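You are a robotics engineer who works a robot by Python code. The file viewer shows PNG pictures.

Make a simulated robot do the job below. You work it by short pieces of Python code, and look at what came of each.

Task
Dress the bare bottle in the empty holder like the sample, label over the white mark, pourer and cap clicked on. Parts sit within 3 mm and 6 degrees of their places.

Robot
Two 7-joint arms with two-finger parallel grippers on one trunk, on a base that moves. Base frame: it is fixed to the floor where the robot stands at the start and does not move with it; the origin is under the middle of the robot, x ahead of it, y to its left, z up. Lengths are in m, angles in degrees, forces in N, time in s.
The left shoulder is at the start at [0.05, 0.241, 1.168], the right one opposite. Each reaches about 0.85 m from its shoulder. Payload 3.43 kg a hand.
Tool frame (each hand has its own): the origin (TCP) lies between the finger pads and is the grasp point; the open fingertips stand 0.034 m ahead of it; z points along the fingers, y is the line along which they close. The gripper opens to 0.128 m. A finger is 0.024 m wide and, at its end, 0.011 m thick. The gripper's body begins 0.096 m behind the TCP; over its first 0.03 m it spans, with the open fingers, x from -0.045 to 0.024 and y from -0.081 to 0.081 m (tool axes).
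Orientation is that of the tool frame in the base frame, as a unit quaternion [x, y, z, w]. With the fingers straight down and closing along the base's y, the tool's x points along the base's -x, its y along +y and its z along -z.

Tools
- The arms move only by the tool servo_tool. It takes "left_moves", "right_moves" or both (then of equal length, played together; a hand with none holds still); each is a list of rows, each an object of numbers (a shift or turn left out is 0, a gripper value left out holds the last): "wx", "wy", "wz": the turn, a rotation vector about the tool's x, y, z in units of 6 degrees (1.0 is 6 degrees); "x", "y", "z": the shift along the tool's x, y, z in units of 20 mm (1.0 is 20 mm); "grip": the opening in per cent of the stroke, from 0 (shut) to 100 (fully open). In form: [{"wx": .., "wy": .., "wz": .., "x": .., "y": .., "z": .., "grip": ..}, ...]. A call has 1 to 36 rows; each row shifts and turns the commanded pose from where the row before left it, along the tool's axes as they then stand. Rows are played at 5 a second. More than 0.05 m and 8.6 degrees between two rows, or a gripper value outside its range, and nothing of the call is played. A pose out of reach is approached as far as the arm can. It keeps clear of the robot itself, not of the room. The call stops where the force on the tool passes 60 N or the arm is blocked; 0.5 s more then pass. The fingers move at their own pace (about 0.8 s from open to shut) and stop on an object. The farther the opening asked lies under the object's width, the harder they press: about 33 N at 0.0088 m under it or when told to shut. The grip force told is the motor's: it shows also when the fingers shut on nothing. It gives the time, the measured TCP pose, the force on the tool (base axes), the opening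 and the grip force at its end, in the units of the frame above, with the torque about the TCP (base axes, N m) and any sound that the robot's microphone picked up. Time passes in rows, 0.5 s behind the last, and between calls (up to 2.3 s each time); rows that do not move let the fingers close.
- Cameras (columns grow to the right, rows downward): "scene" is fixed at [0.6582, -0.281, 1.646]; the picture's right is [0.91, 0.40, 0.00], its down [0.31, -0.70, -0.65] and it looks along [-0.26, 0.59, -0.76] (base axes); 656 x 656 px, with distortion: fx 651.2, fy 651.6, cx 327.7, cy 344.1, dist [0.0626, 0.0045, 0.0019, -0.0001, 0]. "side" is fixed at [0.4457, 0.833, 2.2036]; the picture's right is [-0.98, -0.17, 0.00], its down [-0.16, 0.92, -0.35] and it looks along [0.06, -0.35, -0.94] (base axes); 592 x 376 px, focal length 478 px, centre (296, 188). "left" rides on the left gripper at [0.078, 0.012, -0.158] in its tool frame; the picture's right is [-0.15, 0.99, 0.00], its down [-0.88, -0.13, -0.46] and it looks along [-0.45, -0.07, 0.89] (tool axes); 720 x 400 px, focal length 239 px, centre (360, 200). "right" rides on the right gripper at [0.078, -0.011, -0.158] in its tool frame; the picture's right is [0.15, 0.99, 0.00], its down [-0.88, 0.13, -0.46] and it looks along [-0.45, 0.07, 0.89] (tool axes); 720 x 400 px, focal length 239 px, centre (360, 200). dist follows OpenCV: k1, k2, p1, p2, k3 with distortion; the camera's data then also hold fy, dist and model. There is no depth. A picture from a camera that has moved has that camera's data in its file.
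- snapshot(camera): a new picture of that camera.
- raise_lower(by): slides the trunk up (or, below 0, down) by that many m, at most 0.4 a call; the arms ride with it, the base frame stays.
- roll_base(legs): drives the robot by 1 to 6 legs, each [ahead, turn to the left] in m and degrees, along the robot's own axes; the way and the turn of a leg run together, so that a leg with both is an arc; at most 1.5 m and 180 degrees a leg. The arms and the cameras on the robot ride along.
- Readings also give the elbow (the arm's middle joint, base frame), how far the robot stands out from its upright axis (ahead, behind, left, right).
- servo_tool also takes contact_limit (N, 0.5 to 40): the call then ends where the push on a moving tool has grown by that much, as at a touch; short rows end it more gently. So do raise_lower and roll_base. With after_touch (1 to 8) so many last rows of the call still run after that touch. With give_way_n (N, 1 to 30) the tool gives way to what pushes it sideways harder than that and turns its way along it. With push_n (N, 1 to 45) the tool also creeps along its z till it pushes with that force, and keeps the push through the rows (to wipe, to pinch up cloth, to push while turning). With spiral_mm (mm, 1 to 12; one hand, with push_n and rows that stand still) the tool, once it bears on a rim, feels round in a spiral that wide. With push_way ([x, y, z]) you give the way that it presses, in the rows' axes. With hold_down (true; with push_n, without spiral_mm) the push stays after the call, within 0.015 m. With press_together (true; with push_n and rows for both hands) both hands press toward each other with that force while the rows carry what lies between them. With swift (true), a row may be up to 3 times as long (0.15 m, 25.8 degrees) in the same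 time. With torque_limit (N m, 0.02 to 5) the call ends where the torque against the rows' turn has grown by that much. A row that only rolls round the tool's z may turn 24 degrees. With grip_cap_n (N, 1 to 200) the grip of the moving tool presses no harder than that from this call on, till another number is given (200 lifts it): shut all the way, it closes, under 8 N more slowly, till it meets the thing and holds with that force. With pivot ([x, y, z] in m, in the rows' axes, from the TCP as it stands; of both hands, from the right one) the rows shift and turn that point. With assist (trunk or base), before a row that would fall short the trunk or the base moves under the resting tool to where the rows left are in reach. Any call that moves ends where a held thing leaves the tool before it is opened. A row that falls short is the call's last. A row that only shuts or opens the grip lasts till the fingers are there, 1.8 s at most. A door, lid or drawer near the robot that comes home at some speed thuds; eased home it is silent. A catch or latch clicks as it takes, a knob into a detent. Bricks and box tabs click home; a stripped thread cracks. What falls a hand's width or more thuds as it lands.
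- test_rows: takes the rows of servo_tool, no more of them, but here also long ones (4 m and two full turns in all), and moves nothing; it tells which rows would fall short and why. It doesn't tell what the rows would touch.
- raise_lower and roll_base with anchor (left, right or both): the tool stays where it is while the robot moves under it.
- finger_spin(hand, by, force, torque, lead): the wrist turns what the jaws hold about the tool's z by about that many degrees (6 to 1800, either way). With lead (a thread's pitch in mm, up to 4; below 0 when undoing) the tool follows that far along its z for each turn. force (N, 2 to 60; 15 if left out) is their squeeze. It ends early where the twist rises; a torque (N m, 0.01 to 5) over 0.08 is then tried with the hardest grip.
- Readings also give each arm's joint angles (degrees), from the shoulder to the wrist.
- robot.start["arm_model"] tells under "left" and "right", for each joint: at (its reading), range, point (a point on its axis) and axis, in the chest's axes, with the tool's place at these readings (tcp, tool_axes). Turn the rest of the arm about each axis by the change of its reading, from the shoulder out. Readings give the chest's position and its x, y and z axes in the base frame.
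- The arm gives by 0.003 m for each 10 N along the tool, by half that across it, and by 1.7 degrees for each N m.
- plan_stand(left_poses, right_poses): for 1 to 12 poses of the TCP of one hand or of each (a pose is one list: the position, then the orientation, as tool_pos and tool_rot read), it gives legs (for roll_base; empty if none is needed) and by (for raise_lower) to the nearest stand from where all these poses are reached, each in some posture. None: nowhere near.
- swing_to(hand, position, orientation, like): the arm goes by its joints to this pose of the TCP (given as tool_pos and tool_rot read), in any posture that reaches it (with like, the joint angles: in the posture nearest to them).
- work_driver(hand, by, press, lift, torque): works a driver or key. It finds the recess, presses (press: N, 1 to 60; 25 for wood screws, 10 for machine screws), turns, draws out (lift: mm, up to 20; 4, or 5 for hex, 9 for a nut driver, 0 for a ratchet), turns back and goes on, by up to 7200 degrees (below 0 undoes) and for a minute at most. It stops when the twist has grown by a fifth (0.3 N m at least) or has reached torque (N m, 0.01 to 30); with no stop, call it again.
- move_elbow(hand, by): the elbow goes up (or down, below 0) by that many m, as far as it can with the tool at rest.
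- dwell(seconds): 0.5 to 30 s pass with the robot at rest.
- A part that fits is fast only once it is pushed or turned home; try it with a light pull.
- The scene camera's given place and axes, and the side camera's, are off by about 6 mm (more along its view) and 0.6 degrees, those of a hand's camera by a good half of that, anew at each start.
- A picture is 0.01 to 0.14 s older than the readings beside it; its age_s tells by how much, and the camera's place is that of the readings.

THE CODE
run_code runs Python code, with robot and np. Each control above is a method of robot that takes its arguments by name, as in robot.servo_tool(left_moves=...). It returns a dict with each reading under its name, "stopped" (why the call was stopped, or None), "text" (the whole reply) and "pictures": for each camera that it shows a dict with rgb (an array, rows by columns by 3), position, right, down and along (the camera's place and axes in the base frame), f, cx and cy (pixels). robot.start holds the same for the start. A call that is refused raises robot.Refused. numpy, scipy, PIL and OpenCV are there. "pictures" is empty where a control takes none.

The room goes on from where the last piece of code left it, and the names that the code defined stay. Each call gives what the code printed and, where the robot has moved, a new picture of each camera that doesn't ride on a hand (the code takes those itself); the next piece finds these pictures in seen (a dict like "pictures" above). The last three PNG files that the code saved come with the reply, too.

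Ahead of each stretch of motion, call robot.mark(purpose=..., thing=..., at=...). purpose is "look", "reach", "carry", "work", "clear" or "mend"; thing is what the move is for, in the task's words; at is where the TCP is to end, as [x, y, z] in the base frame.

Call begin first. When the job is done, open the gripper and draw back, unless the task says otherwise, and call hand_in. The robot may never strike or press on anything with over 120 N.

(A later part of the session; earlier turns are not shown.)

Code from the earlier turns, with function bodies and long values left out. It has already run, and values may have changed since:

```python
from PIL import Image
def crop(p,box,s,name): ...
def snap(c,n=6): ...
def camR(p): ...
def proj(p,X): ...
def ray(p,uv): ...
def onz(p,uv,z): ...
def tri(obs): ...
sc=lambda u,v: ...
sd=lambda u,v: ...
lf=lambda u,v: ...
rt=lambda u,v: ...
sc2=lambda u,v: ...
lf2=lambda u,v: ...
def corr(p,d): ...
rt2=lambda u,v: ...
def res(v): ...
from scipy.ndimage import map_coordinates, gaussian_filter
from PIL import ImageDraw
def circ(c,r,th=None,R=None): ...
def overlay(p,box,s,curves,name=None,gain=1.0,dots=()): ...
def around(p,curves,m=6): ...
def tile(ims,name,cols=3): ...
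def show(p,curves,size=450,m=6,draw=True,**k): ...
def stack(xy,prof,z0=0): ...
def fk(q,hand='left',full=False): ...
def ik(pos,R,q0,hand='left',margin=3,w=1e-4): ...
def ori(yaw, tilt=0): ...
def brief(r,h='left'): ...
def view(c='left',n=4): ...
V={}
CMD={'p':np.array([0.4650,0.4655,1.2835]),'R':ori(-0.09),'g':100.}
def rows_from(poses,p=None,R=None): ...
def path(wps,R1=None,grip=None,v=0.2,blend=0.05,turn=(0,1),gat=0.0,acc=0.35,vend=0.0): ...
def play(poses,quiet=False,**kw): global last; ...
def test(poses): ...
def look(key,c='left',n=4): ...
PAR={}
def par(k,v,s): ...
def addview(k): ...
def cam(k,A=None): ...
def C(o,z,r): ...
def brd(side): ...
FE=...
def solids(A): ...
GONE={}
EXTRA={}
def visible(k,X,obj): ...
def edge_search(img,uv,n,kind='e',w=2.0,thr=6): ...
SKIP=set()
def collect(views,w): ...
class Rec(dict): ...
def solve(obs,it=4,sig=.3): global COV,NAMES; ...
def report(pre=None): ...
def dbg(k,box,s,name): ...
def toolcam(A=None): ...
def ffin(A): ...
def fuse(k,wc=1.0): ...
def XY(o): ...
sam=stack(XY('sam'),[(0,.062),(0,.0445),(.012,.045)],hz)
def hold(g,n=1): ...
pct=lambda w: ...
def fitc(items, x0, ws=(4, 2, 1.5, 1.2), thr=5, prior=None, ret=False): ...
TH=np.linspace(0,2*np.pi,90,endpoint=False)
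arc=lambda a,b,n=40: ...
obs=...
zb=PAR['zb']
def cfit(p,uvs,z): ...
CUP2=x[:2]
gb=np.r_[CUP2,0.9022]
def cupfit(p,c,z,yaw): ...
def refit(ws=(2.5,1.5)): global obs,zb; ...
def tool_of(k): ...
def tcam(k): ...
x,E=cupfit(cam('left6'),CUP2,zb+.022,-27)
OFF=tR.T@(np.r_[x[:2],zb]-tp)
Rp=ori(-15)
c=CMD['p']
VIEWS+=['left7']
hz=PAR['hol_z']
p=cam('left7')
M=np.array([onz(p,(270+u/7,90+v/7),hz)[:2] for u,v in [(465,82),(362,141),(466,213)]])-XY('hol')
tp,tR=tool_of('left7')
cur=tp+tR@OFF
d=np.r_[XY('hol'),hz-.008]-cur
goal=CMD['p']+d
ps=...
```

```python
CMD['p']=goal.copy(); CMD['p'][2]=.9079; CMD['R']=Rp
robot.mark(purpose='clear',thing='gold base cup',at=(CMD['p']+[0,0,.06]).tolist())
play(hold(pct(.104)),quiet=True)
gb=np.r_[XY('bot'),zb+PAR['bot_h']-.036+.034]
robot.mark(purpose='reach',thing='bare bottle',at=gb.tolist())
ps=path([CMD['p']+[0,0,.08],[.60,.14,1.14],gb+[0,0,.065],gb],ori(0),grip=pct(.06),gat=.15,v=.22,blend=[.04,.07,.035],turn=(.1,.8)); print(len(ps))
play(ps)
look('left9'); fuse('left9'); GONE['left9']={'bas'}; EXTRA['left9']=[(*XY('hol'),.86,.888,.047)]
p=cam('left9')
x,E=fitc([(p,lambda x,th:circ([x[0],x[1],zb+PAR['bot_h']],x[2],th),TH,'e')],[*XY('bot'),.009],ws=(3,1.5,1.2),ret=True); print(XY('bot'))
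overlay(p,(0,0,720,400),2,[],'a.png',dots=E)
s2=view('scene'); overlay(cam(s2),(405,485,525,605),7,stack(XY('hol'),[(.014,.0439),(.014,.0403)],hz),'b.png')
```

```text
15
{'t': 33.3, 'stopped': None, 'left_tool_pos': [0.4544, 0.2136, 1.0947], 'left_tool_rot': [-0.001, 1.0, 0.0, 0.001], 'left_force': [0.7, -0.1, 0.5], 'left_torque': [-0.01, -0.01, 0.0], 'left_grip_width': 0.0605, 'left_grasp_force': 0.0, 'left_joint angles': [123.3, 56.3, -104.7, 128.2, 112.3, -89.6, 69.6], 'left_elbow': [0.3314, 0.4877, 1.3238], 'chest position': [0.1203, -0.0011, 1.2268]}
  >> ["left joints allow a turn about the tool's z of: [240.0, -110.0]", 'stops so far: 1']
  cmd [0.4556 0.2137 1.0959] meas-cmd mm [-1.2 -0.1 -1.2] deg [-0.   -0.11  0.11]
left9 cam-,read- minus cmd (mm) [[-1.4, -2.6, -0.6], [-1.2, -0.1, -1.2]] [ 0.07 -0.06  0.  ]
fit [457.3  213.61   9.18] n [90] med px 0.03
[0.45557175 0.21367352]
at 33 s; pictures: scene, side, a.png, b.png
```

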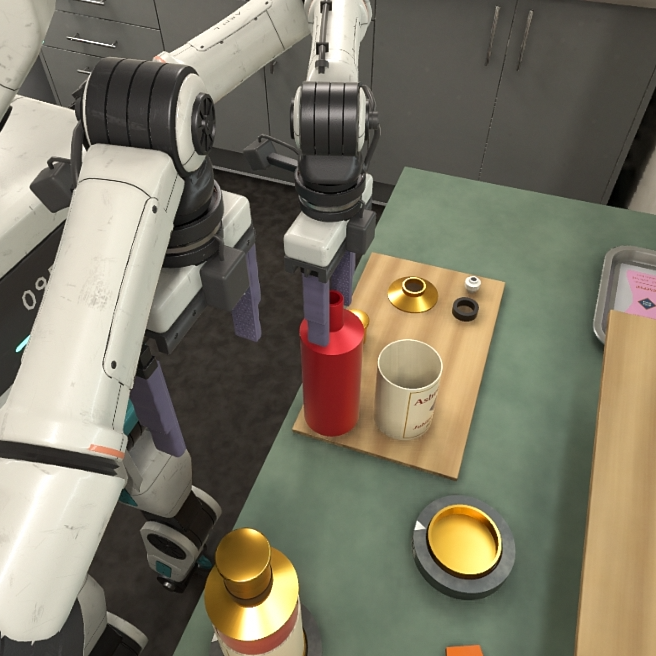

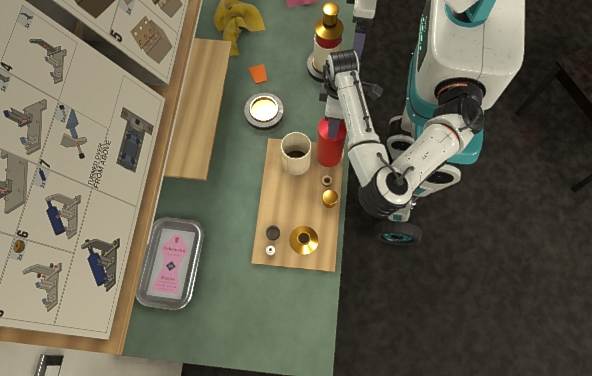

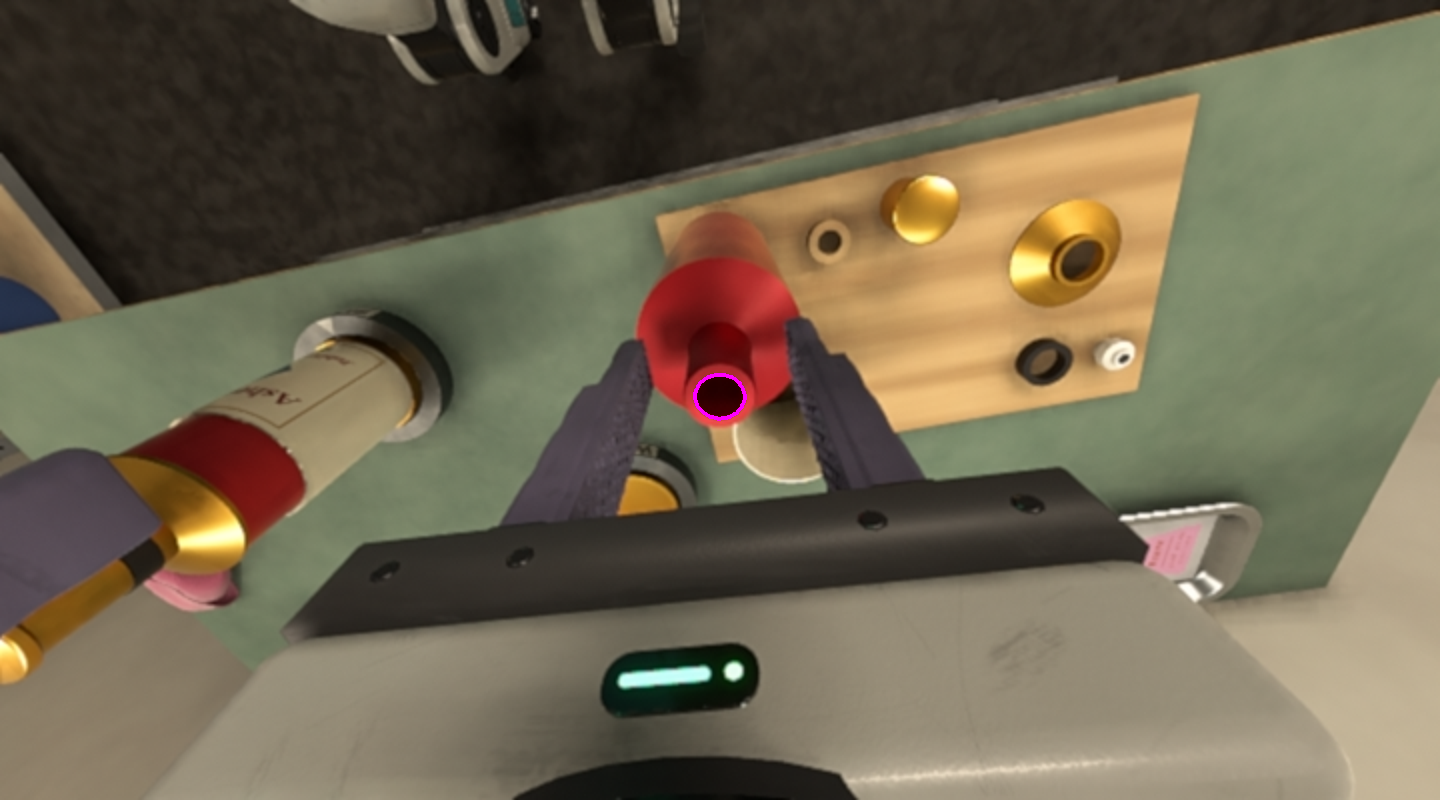

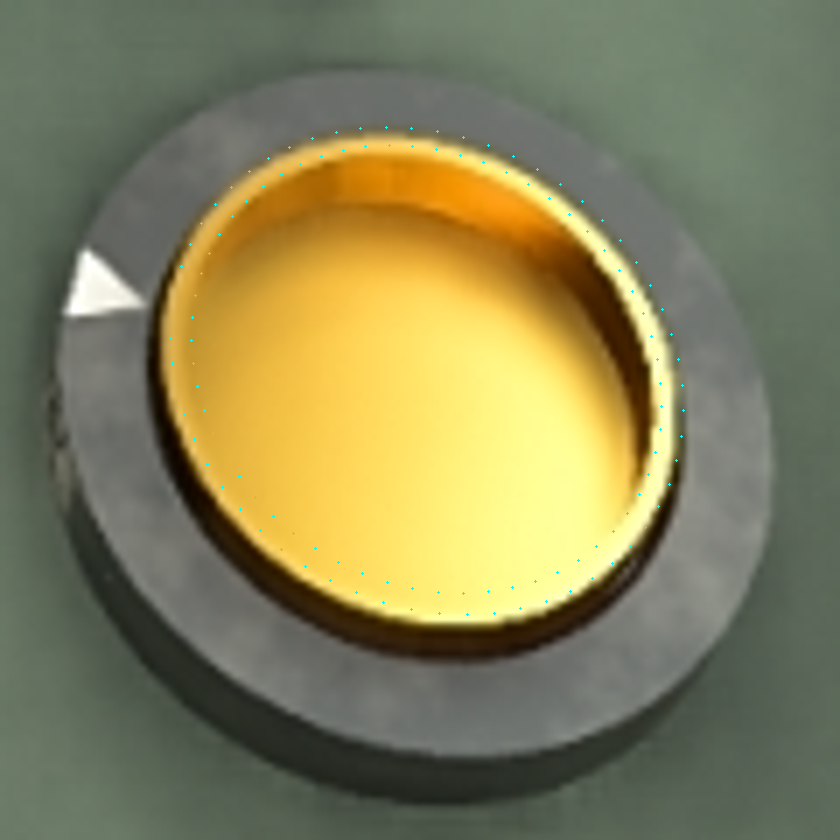

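```python
VIEWS+=['left9']; SKIP.add(('left9','hol_i')); refit(); report(('cam_left','zb','hol','bot','v_left9')); hz=PAR['hol_z']
print('tool',tool_of('left9')[0].round(4))
ps2=cam(s2)
cupx=fitc([(ps2,lambda x,th:circ([x[0],x[1],x[2]],x[3],th),TH,'e')],[*XY('hol'),hz+.014,.0439],ws=(2.5,1.5,1.2),prior=[.001,.0004,.001,.001])
robot.mark(purpose='reach',thing='bare bottle',at=CMD['p'].tolist())
r=play(hold(0),grip_cap_n=32)
look('left10'); fuse('left10',.3)
BH=PAR['bot_h']; tp,tR=tool_of('left9'); OFF=tR.T@(np.r_[XY('bot'),zb]-tp); OFF[1]=0; print('bottle bottom in tool',OFF)
if .024<r['left_grip_width']<.029:
    Rp=ori(15); goal=np.r_[cupx[:2],hz-.008+.004]-Rp@OFF
    robot.mark(purpose='carry',thing='bare bottle',at=goal.tolist())
    c=CMD['p']
    ps=path([c+[0,0,.045],[.53,.135,c[2]+.055],goal+[0,0,.052],goal+[0,0,.031]],Rp,v=.15,acc=.25,blend=[.03,.06,.02],turn=(.3,.9)); print(len(ps))
    print('min gap to sleeve',min(np.linalg.norm(q[0][:2]-XY('slv')) for q in ps)-.082)
    test(ps); play(ps)
    look('left11'); fuse('left11',.3); s3=view('scene')
    crop(V['left11'],(270,70,450,230),6,'a.png'); crop(s3,(390,380,570,610),5,'b.png')
```

```text
cam_left_0 0.4(0.4); cam_left_1 1.9(0.4); cam_left_2 -3.4(0.9); cam_left_3 -3.4(0.7); cam_left_4 1.7(0.8); cam_left_5 -5.8(1.1); zb 856.8(0.9); bot_x 455.9(0.4); bot_y 213.9(0.4); hol_x 683.2(0.5); hol_y 95.7(0.5); bot_r 39.7(0.1); bot_hb 184.1(0.3); bot_rn 13.4(0.1); bot_ri 9.1(0.1); bot_h 241.4(0.3); hol_ro 62.0(0.1); hol_z 871.0(0.9); hol_ri 46.5(0.2); v_left9_0 -0.2(0.3); v_left9_1 -1.2(0.3); v_left9_2 -0.1(0.3); v_left9_3 -0.4(0.7); v_left9_4 0.1(0.7); v_left9_5 -1.1(0.6)
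tool [0.4537 0.2128 1.0949]
fit [682.55  93.56 884.79  43.87] n [90] med px 0.09
{'t': 34.8, 'stopped': None, 'left_tool_pos': [0.4546, 0.2135, 1.095], 'left_tool_rot': [-0.001, 1.0, 0.002, 0.001], 'left_force': [-0.5, 1.1, -0.1], 'left_torque': [0.06, 0.02, -0.01], 'left_grip_width': 0.0272, 'left_grasp_force': 33.1, 'left_joint angles': [123.3, 56.1, -104.6, 128.0, 112.4, -89.7, 69.7], 'left_elbow': [0.335, 0.4862, 1.3257], 'chest position': [0.1202, -0.001, 1.2268]}
  >> ["left joints allow a turn about the tool's z of: [240.0, -110.0]", 'stops so far: 1']
  cmd [0.4556 0.2137 1.0959] meas-cmd mm [-1.  -0.2 -0.9] deg [ 0.23 -0.11  0.11]
left10 cam-,read- minus cmd (mm) [[-1.4, -1.9, -1.0], [-1.0, -0.2, -0.9]] [ 0.23 -0.05  0.12]
bottle bottom in tool [-0.00188344  0.          0.23811972]
14
min gap to sleeve 0.01483457845122016
every row is in reach
{'t': 38.1, 'stopped': None, 'left_tool_pos': [0.6813, 0.0939, 1.1353], 'left_tool_rot': [-0.131, 0.991, 0.002, 0.0], 'left_force': [-0.8, 0.1, -6.6], 'left_torque': [0.02, -0.03, 0.0], 'left_grip_width': 0.0272, 'left_grasp_force': 33.1, 'left_joint angles': [114.2, 12.2, -106.2, 58.8, 115.4, -93.6, 59.1], 'left_elbow': [0.454, 0.2856, 1.3463], 'chest position': [0.1207, -0.0003, 1.225]}
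  >> ["left joints allow a turn about the tool's z of: [230.0, -120.0]", 'stops so far: 1']
  cmd [0.6807 0.0931 1.1362] meas-cmd mm [ 0.6  0.8 -0.9] deg [0.23 0.03 0.06]
left11 cam-,read- minus cmd (mm) [[0.2, -1.4, -0.3], [0.6, 0.8, -0.9]] [ 0.14 -0.03  0.02]
at 38 s; pictures: scene, side, a.png, b.png
```

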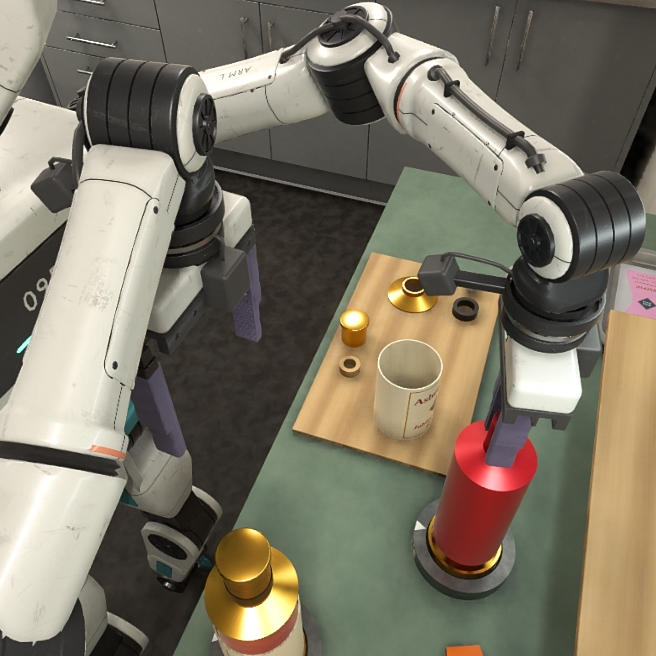

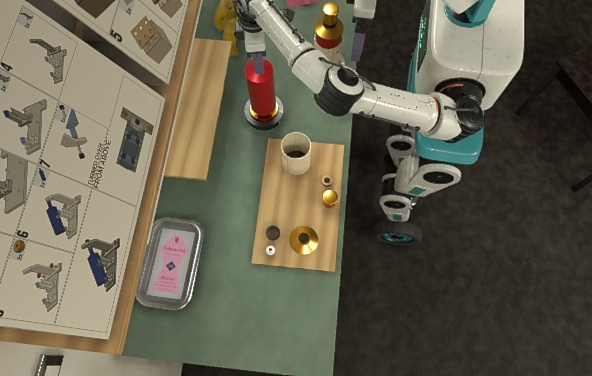

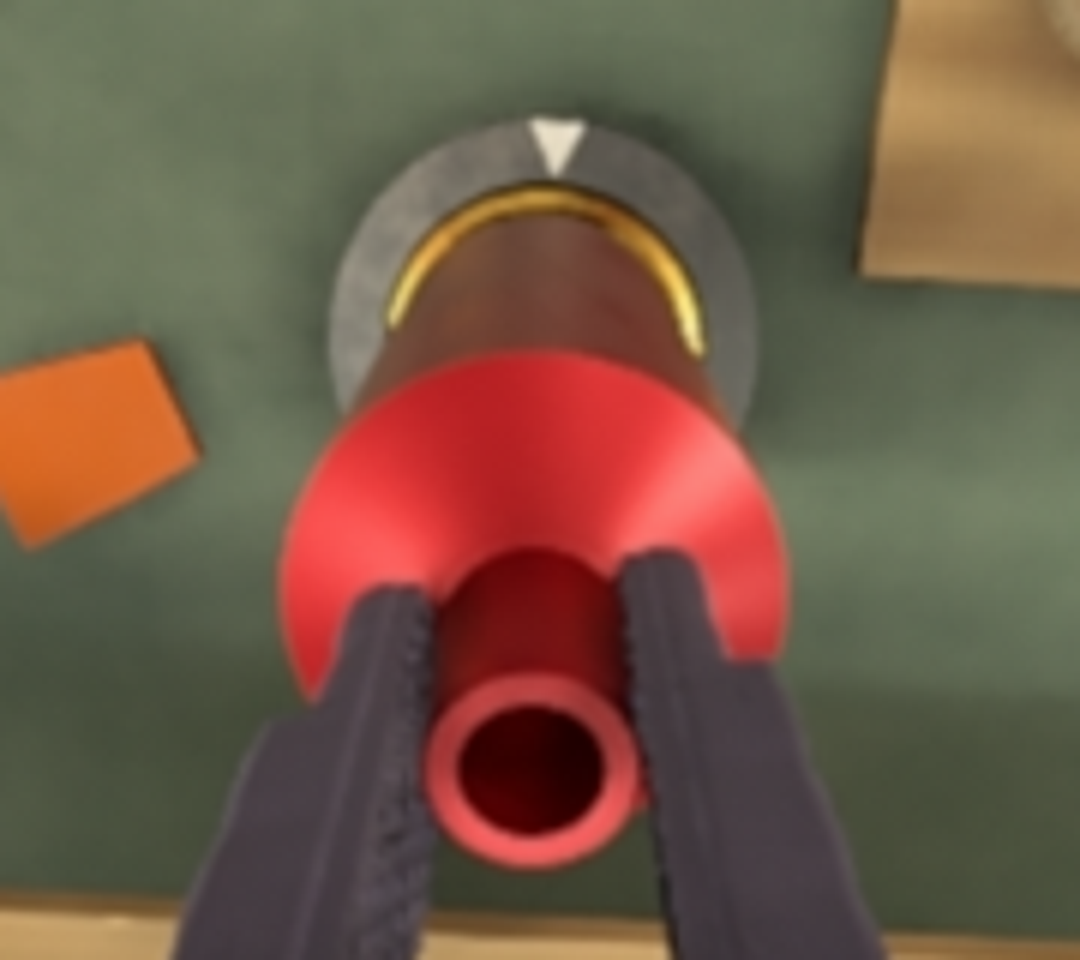

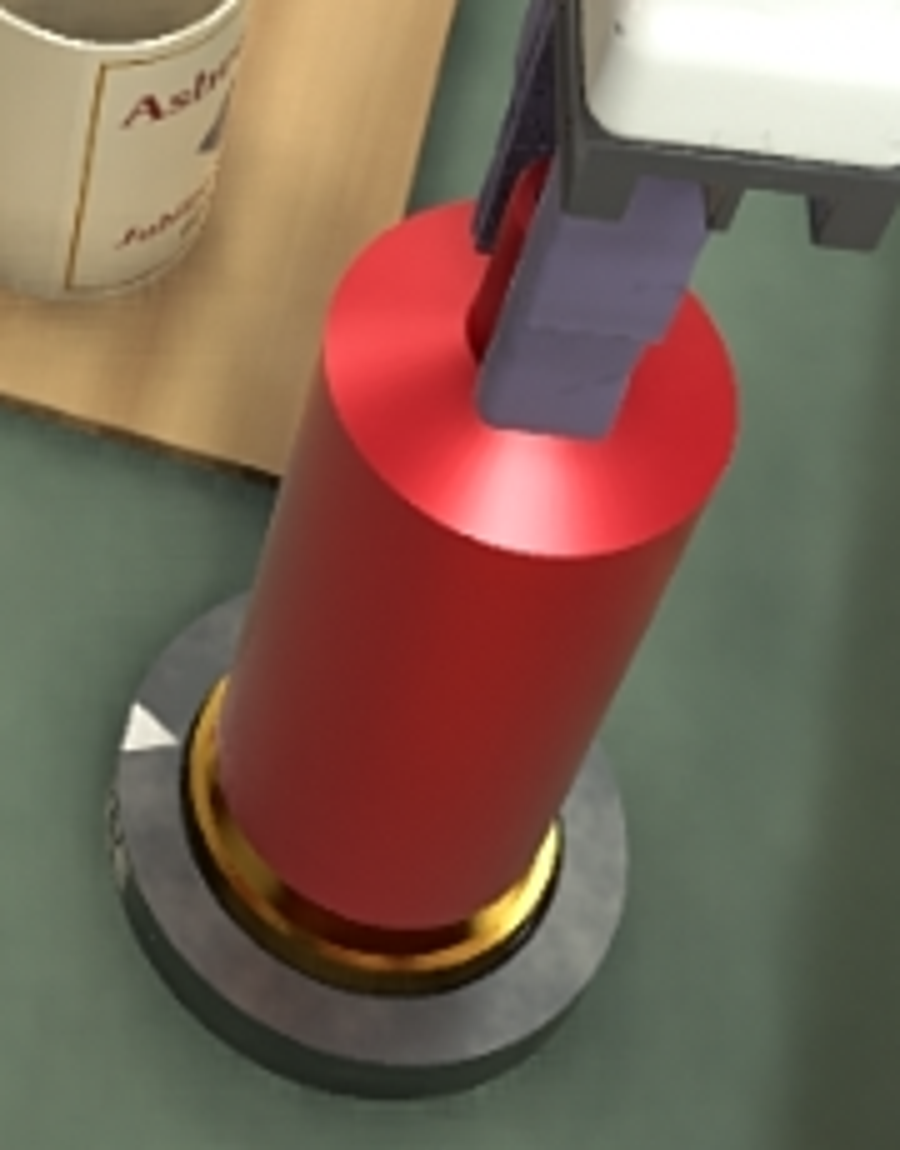

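```python
V['scene3']=s3; GONE['scene3']={'bas','bot'}; GONE['left11']={'bas','bot'}
EXTRA['scene3']=[(*XY('hol'),.86,.888,.047),(*XY('hol'),.86,1.09,.046),(*XY('hol'),1.2,1.5,.16),(.43,0,1.15,1.5,.09),(.45,-.13,1.3,1.5,.08),(.46,-.25,1.25,1.45,.08)]
EXTRA['left11']=[(*XY('hol'),.86,.885,.0445),(*XY('hol'),.86,1.09,.043)]
SKIP|={('scene3','hol_i'),('scene3','sam')}
VIEWS+=['scene3','left11']; refit(); report(('cam_left','zb','hol','v_left11','cork','cap')); hz=PAR['hol_z']
pl=cam('left11'); ps2=cam(s2); ps3=cam('scene3')
f=lambda x,th:circ(x[:3],x[3],th)
cupx,E=fitc([(ps2,f,TH,'e'),(pl,f,arc(115,255),'e')],[*XY('hol'),hz+.0125,.0439],ws=(2,1.2,1.0),ret=True)
tp,tR=tool_of('left11'); b0=tp+tR@OFF; print('tool',tp.round(4),'pred bottom',b0.round(4))
sh,E2=fitc([(ps3,f,arc(125,400),'e'),(pl,f,arc(135,255),'e')],[*(b0+[0,0,PAR['bot_hb']]),.0397],ws=(3,1.5,1.2),ret=True)
zbot=sh[2]-PAR['bot_hb']
g=lambda x,th:circ([x[0],x[1],zbot+.002],.0397,th)
bt,E3=fitc([(ps3,g,arc(185,355),'e'),(pl,g,arc(135,240),'e')],b0[:2],ws=(2,1.2,1.0),ret=True)
mo=fitc([(pl,lambda x,th:circ([x[0],x[1],zbot+PAR['bot_h']],x[2],th),TH,'e')],[*b0[:2],.009],ws=(3,1.5,1.2))
overlay(pl,(290,80,430,220),6,[],'a.png',dots=[E[1],E2[1],E3[1]]); overlay(ps3,(400,410,550,605),5,[],'b.png',dots=[E[0],E2[0],E3[0]])
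```

```text
cam_left_0 0.3(0.3); cam_left_1 1.9(0.4); cam_left_2 -3.6(0.9); cam_left_3 -3.2(0.6); cam_left_4 2.0(0.7); cam_left_5 -5.7(1.0); zb 857.0(0.9); cork_x 449.3(0.4); cork_y 301.0(0.4); cap_x 431.8(0.4); cap_y 363.0(0.4); hol_x 683.1(0.5); hol_y 96.0(0.4); cork_ro 16.1(0.1); cork_ri 9.3(0.1); cork_h 13.3(0.2); cap_rt 22.0(0.1); cap_ht 43.7(0.2); cap_r 19.8(0.1); hol_ro 62.0(0.1); hol_z 871.2(0.9); hol_ri 46.1(0.2); v_left11_0 -0.3(0.4); v_left11_1 0.2(0.4); v_left11_2 -0.4(0.3); v_left11_3 0.9(0.8); v_left11_4 0.1(0.7); v_left11_5 0.1(0.6)
fit [682.41  95.72 881.1   44.11] n [90, 40] med px 0.09
tool [0.6809 0.0925 1.136 ] pred bottom [0.6825 0.0937 0.8979]
fit [ 682.73   93.18 1082.27   40.05] n [40, 40] med px 0.09
fit [682.39  93.79] n [38, 24] med px 0.14
fit [682.87  93.02   9.11] n [90] med px 0.04
at 38 s; pictures: a.png, b.png
```

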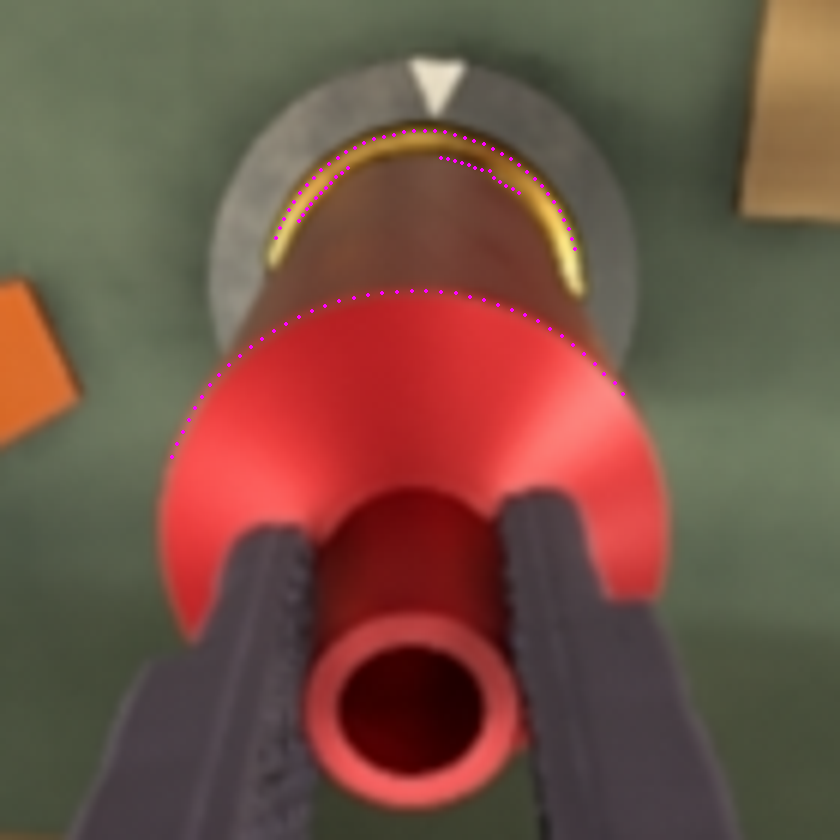

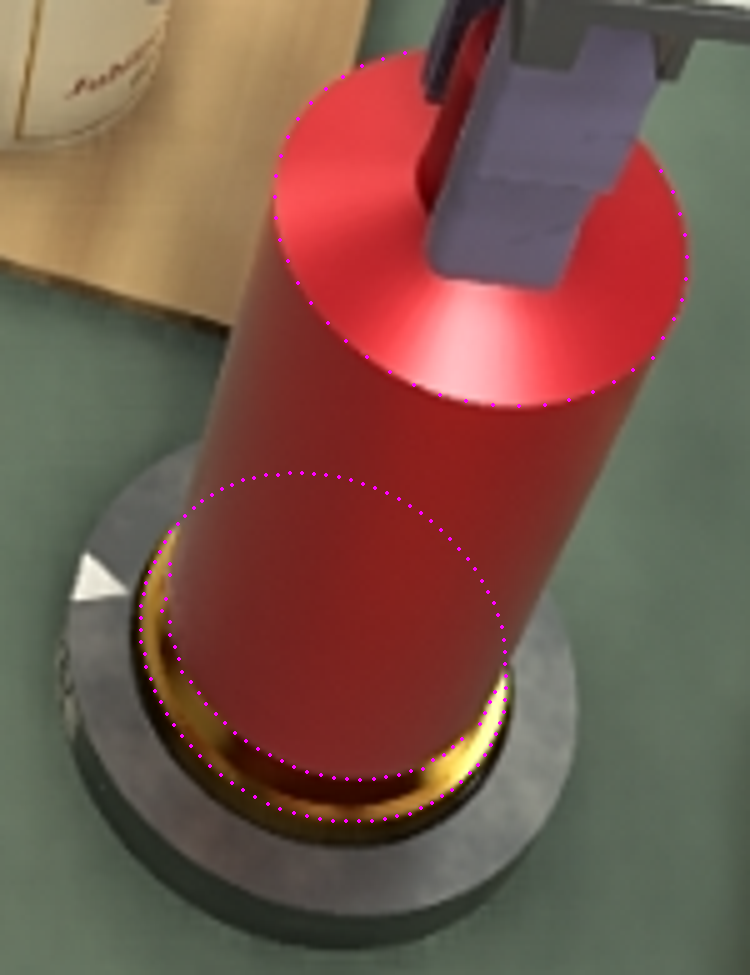

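```python
def descend(goal,z_slow,z_over,step=.002,v=.03,limit=4,**kw):
    pre=[goal+[0,0,z_slow+(CMD['p'][2]-goal[2]-z_slow)*.4],goal+[0,0,z_slow]]
    ps=path(pre,v=v,vend=step*5)+[(goal+[0,0,z],CMD['R'],None) for z in np.arange(z_slow-step,-z_over-1e-4,-step)]
    R=CMD['R']; r=play(ps,contact_limit=limit,**kw)
    if r['stopped']: CMD['p'][:2]=goal[:2]; CMD['R']=R
    print('  rows',len(ps),'goal',goal.round(4)); return r
goal=CMD['p']+np.r_[cupx[:2]-bt+[.0001,.0001],0.866-zbot]
r=descend(goal,.019,.005,step=.003,limit=7)
look('left12'); fuse('left12',0); s4=view('scene')
sh,E2=fitc([(cam(s4),f,arc(125,400),'e'),(cam('left12'),f,arc(135,255),'e')],[*cupx[:2],sh[2]+r['left_tool_pos'][2]-1.1353,.04],ws=(3,1.5,1.2),ret=True)
print('bottom z',sh[2]-PAR['bot_hb'])
crop(s4,(390,400,570,610),5,'b.png')
```

```text
{'t': 40.6, 'stopped': None, 'left_tool_pos': [0.6805, 0.095, 1.1013], 'left_tool_rot': [-0.131, 0.991, 0.0, 0.002], 'left_force': [0.7, 0.6, 0.5], 'left_torque': [-0.11, 0.09, -0.02], 'left_grip_width': 0.0272, 'left_grasp_force': 33.0, 'left_joint angles': [111.1, 14.0, -106.6, 62.8, 113.1, -89.8, 60.8], 'left_elbow': [0.4545, 0.2941, 1.3295], 'chest position': [0.1208, 0.0004, 1.2254]}
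  >> ["left joints allow a turn about the tool's z of: [230.0, -120.0]", 'stops so far: 1']
  cmd [0.6809 0.0951 1.099 ] meas-cmd mm [-0.4 -0.1  2.3] deg [ 0.03 -0.23  0.06]
  rows 11 goal [0.6809 0.0951 1.104 ]
left12 cam-,read- minus cmd (mm) [[-0.0, -1.8, 1.6], [-0.4, -0.1, 2.3]] [-0.1  -0.11  0.02]
fit [ 682.52   94.54 1047.19   39.96] n [40, 39] med px 0.07
bottom z 0.8630620142211366
at 41 s; pictures: scene, side, b.png
```

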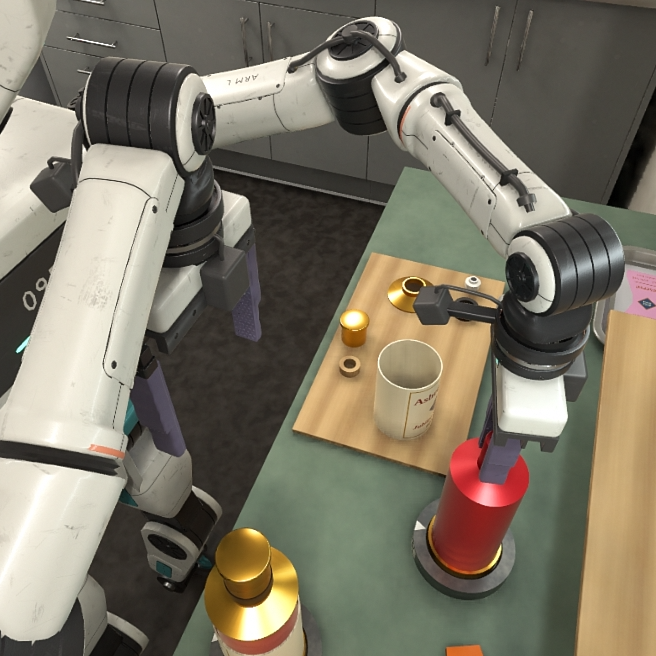

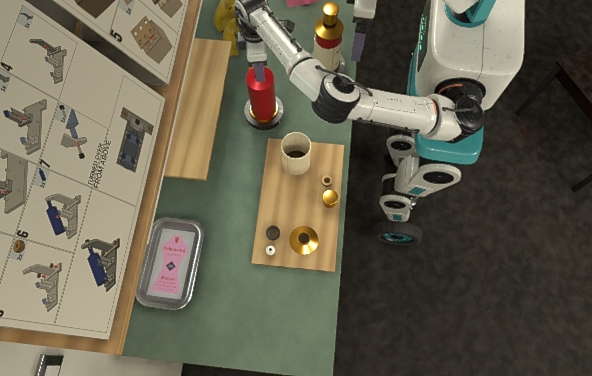

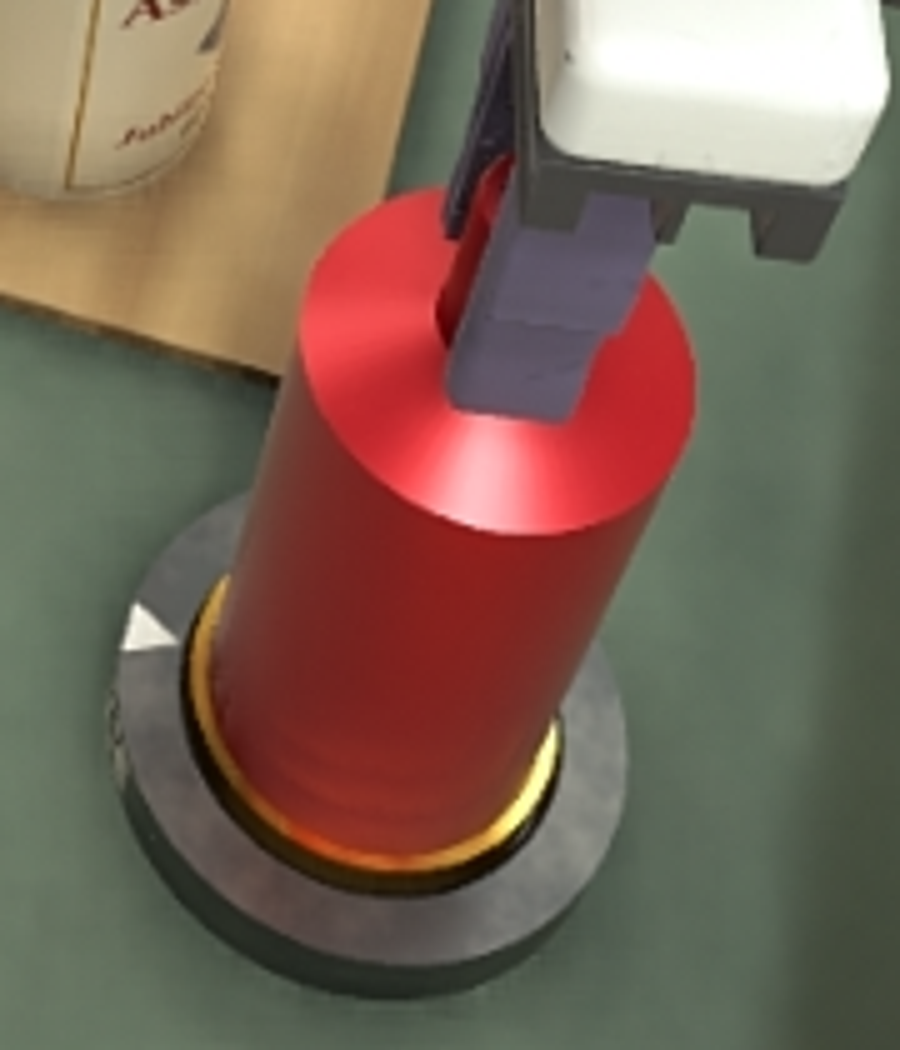

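```python
def unwrap(p,c,r,a0,a1,z0,z1,s=8,gain=1.0):
    a=np.radians(np.arange(a0,a1,1/s)); z=np.arange(z1,z0,-.0004)
    A,Z=np.meshgrid(a,z); X=np.stack([c[0]+r*np.cos(A),c[1]+r*np.sin(A),Z],-1).reshape(-1,3)
    uv=proj(p,X)-.5
    I=np.stack([map_coordinates(p['rgbf'][...,k],[uv[:,1],uv[:,0]],order=3) for k in range(3)],-1).reshape(*A.shape,3)
    im=Image.fromarray(np.clip(I*gain,0,255).astype(np.uint8)); d=ImageDraw.Draw(im)
    for t in range(int(np.ceil(a0/10))*10,a1,10): d.line([((t-a0)*s,0),((t-a0)*s,14)],fill=(0,255,255)); d.text(((t-a0)*s+3,2),str(t),fill=(0,255,255))
    return im,I,np.degrees(a),z
def border(p,c,r,a0,a1,z0,z1):
    im,I,a,z=unwrap(p,c,r,a0,a1,z0,z1); b=I[...,2].mean(0); b=b-gaussian_filter(b,25,mode='nearest'); return a[b.argmin()]
RS=.0422
ims=[unwrap(cam('scene0'),XY('slv'),RS,-110,30,zb-.003,zb+.122)[0],unwrap(cam('right0'),XY('sam'),RS,120,260,.878,1.003,gain=1.5)[0],unwrap(cam('left9'),XY('sam'),RS,100,240,.878,1.003)[0],unwrap(cam('side0'),XY('slv'),RS,0,140,zb-.003,zb+.122)[0]]
tile(ims,'a.png',1)
print('sleeve left border',border(cam('scene0'),XY('slv'),RS,-85,-62,zb+.015,zb+.1),border(cam(s4),XY('slv'),RS,-85,-62,zb+.015,zb+.1))
print('sleeve right border',border(cam('side0'),XY('slv'),RS,20,50,zb+.015,zb+.1))
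for k in ['right0','left0','left1','left9','side0']: print(k,border(cam(k),XY('sam'),RS,125,146,.895,.985))
p=cam('right0'); b=around(p,sam); s_=600/(b[2]-b[0])
def markhead(p,c,h0):
    a=np.radians(np.arange(h0-14,h0+14,.1)); out=[]
    for r_ in (.055,.057,.059):
        uv=proj(p,circ([*c,hz],r_,a))-.5; I=map_coordinates(p['rgbf'].mean(-1),[uv[:,1],uv[:,0]],order=3); g_=np.gradient(gaussian_filter(I,5))
        out.append(np.degrees((a[g_.argmax()]+a[g_.argmin()])/2))
    return np.round(out,1)
print('sample mark',markhead(cam('right0'),XY('sam'),190),markhead(cam('side0'),XY('sam'),190),'holder mark',markhead(cam('scene0'),XY('hol'),183),markhead(cam('left7'),XY('hol'),183))
ss=fitc([(cam('scene0'),f,arc(130,410),'e'),(cam('left0'),f,arc(20,200),'e'),(cam('left1'),f,arc(20,200),'e'),(cam('left9'),f,arc(20,150),'e')],[*XY('sam'),1.049,.0424],ws=(3,1.5,1.2))
sc_=fitc([(cam('scene0'),f,arc(100,230),'e'),(cam('side0'),f,arc(180,360),'e'),(cam('left0'),f,arc(240,380),'e')],[*XY('sam'),1.126,.022],ws=(3,1.5,1.2))
```

```text
sleeve left border -70.0 -70.0
sleeve right border 43.75
right0 125.00000000000001
left0 125.00000000000001
left1 125.00000000000001
left9 143.0
side0 125.00000000000001
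sample mark [189.8 189.7 189.6] [189.7 189.1 189.1] holder mark [183.4 183.3 183.3] [183.6 183.6 183.6]
fit [ 513.9  -110.02 1049.68   42.5 ] n [32, 38, 37, 40] med px 0.11
fit [ 513.47 -110.36 1129.33   21.75] n [39, 14, 35] med px 0.14
at 41 s; pictures: a.png
```

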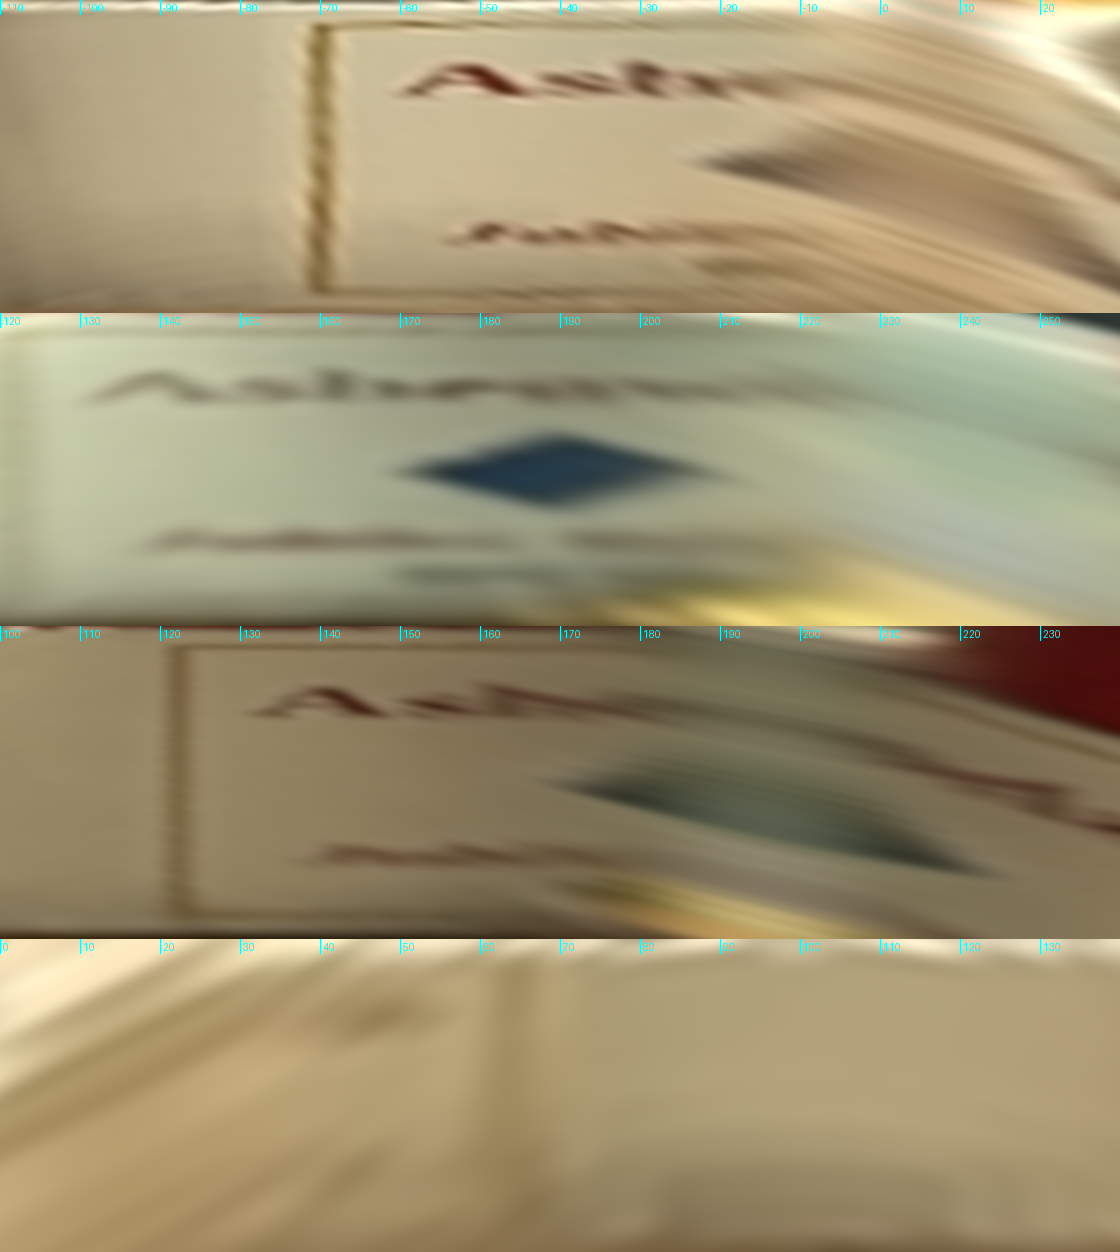

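```python
robot.mark(purpose='clear',thing='bare bottle',at=(CMD['p']+[0,0,.055]).tolist())
play(hold(pct(.05)),quiet=True)
SH=PAR['slv_h']; gs=np.r_[XY('slv'),zb+SH-.018+.034]
robot.mark(purpose='reach',thing='label sleeve',at=gs.tolist())
c=CMD['p']
ps=path([[c[0],c[1],1.165],[.58,.22,1.13],gs+[0,0,.06],gs],ori(75),grip=pct(.104),v=.2,blend=[.025,.06,.03],turn=(.12,.9)); print(len(ps))
play(ps)
look('left13'); fuse('left13'); GONE['left13']={'bas','bot'}; EXTRA['left13']=[(*XY('hol'),.86,.888,.047),(*XY('hol'),.86,1.11,.045)]
p=cam('left13')
x,E=fitc([(p,lambda x,th:circ([x[0],x[1],zb+SH],x[2],th),TH,'r')],[*XY('slv'),.0414],ws=(3,1.5,1.2),ret=True); print(XY('slv'))
overlay(p,(0,0,720,400),2,[],'a.png',dots=E)
s5=view('scene'); d5=view('side')
```

```text
14
{'t': 45.0, 'stopped': None, 'left_tool_pos': [0.5524, 0.2547, 0.9902], 'left_tool_rot': [-0.608, 0.794, -0.001, 0.0], 'left_force': [0.3, -0.2, 0.5], 'left_torque': [0.0, 0.0, 0.0], 'left_grip_width': 0.1038, 'left_grasp_force': 0.1, 'left_joint angles': [116.0, 51.5, -122.4, 110.3, 101.3, -74.0, 127.6], 'left_elbow': [0.3611, 0.4716, 1.3055], 'chest position': [0.1195, 0.0, 1.2243]}
  >> ["left joints allow a turn about the tool's z of: [300.0, -50.0]", 'stops so far: 1']
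  cmd [0.5514 0.253  0.9918] meas-cmd mm [ 1.   1.7 -1.6] deg [-0.09 -0.07 -0.11]
left13 cam-,read- minus cmd (mm) [[1.7, 0.6, -0.7], [1.0, 1.7, -1.6]] [-0.15 -0.07 -0.26]
fit [551.34 253.88  41.78] n [90] med px 0.09
[0.5513915  0.25302177]
at 45 s; pictures: scene, side, a.png
```

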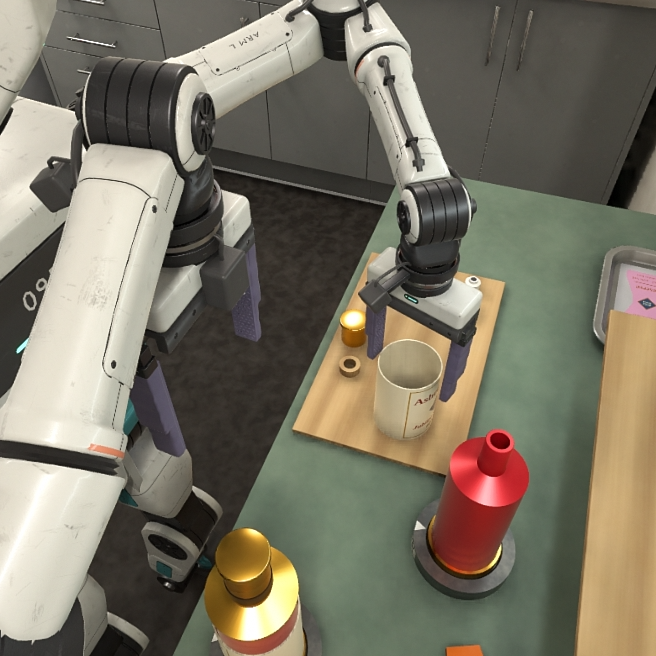

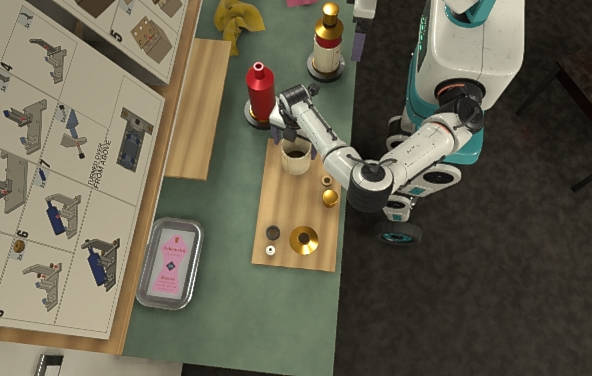

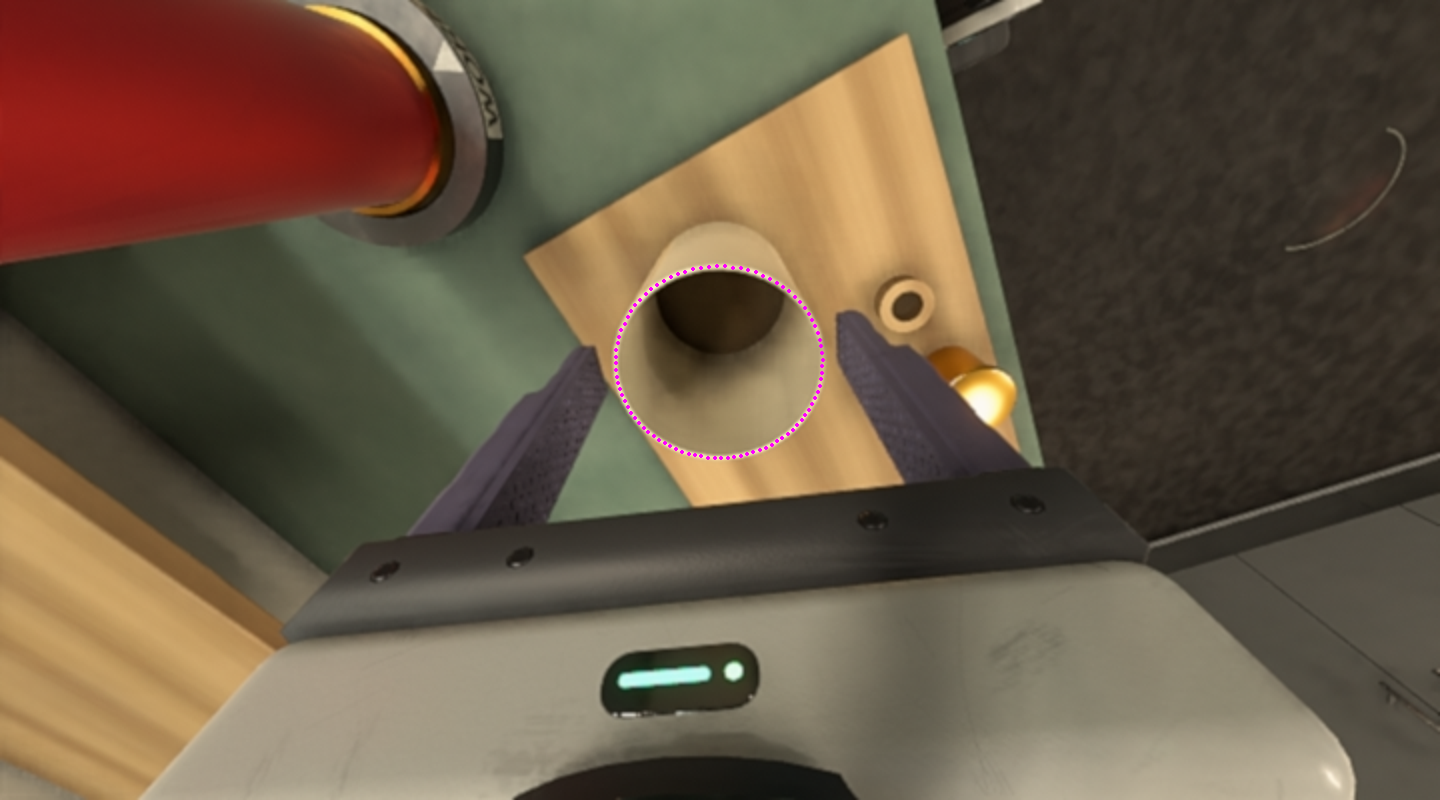

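```python
par('b2_x',.6825,.003); par('b2_y',.0955,.003); par('b2_z',.863,.003)
FE['b2_m']=('b2',C('b2',['b2_z','bot_h'],'bot_ri'),'all','e'); FE['b2_t']=('b2',C('b2',['b2_z','bot_h',-.0005],'bot_rn'),'far','e'); FE['b2_s']=('b2',C('b2',['b2_z','bot_hb'],'bot_r'),'near','e')
for k in VIEWS: GONE[k]=set(GONE.get(k,()))|{'b2'}
V['scene5']=s5; V['side5']=d5
ALL={o for o,*_ in FE.values()}
GONE['scene5']=GONE['side5']=ALL-{'b2'}
SKIP|={('left13','b2'),('left13','hol_i')}
VIEWS+=['scene5','side5','left13']; refit(); report(('cam_left','zb','hol','b2','slv','v_left13')); hz=PAR['hol_z']; SH=PAR['slv_h']
r=play(hold(0),grip_cap_n=12)
look('left14'); fuse('left14',.3); s6=view('scene')
tp,tR=tool_of('left13'); zt=(tR.T@(np.r_[XY('slv'),zb+SH]-tp))[2]
xt=fitc([(tcam('left14'),lambda x,th:circ([x[0],x[1],zt],x[2],th),np.r_[arc(-65,65),arc(115,245)],'r')],[0,0,.0415],ws=(3,1.5,1.2))
OFF=np.r_[xt[:2],zt]+tR.T@[0,0,-SH]; print('sleeve bottom in tool',OFF.round(4))
lb=border(cam(s6),(tp+tR@OFF)[:2],RS,-85,-62,zb+.015,zb+.1); print('border',lb)
if .080<r['left_grip_width']<.087:
    YAWP=75-(lb+67.3+360-183.4); Rp=ori(YAWP); print('place yaw',YAWP)
    goal=np.r_[XY('b2'),.881]-Rp@OFF
    top=PAR['b2_z']+PAR['bot_h']; zc=top+.011+OFF[2]; c=CMD['p']; u=(c-goal)[:2]; u/=np.linalg.norm(u)
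    robot.mark(purpose='carry',thing='label sleeve',at=goal.tolist())
    ps=path([c+[0,0,.07],[*(goal[:2]+u*.085),zc],[*goal[:2],zc],[*goal[:2],PAR['b2_z']+PAR['bot_hb']+.014+OFF[2]]],Rp,v=.15,blend=[.05,.035,.012],turn=(.02,.88)); print(len(ps))
    print([(round(np.linalg.norm(q[0][:2]-goal[:2]),3),round(q[0][2]-OFF[2]-top,3)) for q in ps[10:]])
    test(ps)
```

```text
cam_left_0 0.4(0.3); cam_left_1 1.9(0.4); cam_left_2 -3.8(0.8); cam_left_3 -3.2(0.6); cam_left_4 1.8(0.7); cam_left_5 -5.7(1.0); zb 857.2(0.8); slv_x 551.3(0.3); slv_y 253.2(0.3); hol_x 682.8(0.4); hol_y 96.1(0.3); slv_r 41.6(0.1); slv_h 118.9(0.3); hol_ro 62.0(0.1); hol_z 871.4(0.8); hol_ri 46.0(0.2); b2_x 682.2(0.4); b2_y 94.9(0.5); b2_z 863.3(0.9); v_left13_0 -0.1(0.4); v_left13_1 -0.3(0.4); v_left13_2 0.1(0.3); v_left13_3 0.2(1.0); v_left13_4 -0.8(0.8); v_left13_5 -0.5(0.7)
{'t': 47.4, 'stopped': None, 'left_tool_pos': [0.552, 0.255, 0.9917], 'left_tool_rot': [-0.608, 0.794, -0.001, 0.0], 'left_force': [-0.6, -0.1, -0.7], 'left_torque': [-0.04, -0.01, 0.01], 'left_grip_width': 0.0839, 'left_grasp_force': 9.9, 'left_joint angles': [116.0, 51.6, -122.3, 110.3, 101.3, -74.1, 127.6], 'left_elbow': [0.3611, 0.4716, 1.3055], 'chest position': [0.1195, -0.0001, 1.2243]}
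  >> ["left joints allow a turn about the tool's z of: [300.0, -50.0]", 'stops so far: 1']
  cmd [0.5514 0.253  0.9918] meas-cmd mm [ 0.6  2.  -0.1] deg [-0.09 -0.07 -0.11]
left14 cam-,read- minus cmd (mm) [[2.4, 0.7, 0.3], [0.6, 2.0, -0.1]] [-0.08 -0.12 -0.19]
fit [ 0.62  0.03 41.63] n [80] med px 0.08
sleeve bottom in tool [0.0004 0.0003 0.1335]
border -70.375
place yaw -98.525
28
[(np.float64(0.155), np.float64(-0.098)), (np.float64(0.148), np.float64(-0.087)), (np.float64(0.14), np.float64(-0.075)), (np.float64(0.133), np.float64(-0.064)), (np.float64(0.126), np.float64(-0.053)), (np.float64(0.119), np.float64(-0.041)), (np.float64(0.111), np.float64(-0.03)), (np.float64(0.104), np.float64(-0.018)), (np.float64(0.096), np.float64(-0.008)), (np.float64(0.085), np.float64(0.001)), (np.float64(0.073), np.float64(0.007)), (np.float64(0.06), np.float64(0.01)), (np.float64(0.046), np.float64(0.011)), (np.float64(0.025), np.float64(0.011)), (np.float64(0.0), np.float64(0.002)), (np.float64(0.0), np.float64(-0.023)), (np.float64(0.0), np.float64(-0.038)), (np.float64(0.0), np.float64(-0.043))]
every row is in reach
at 47 s; pictures: scene, side
```

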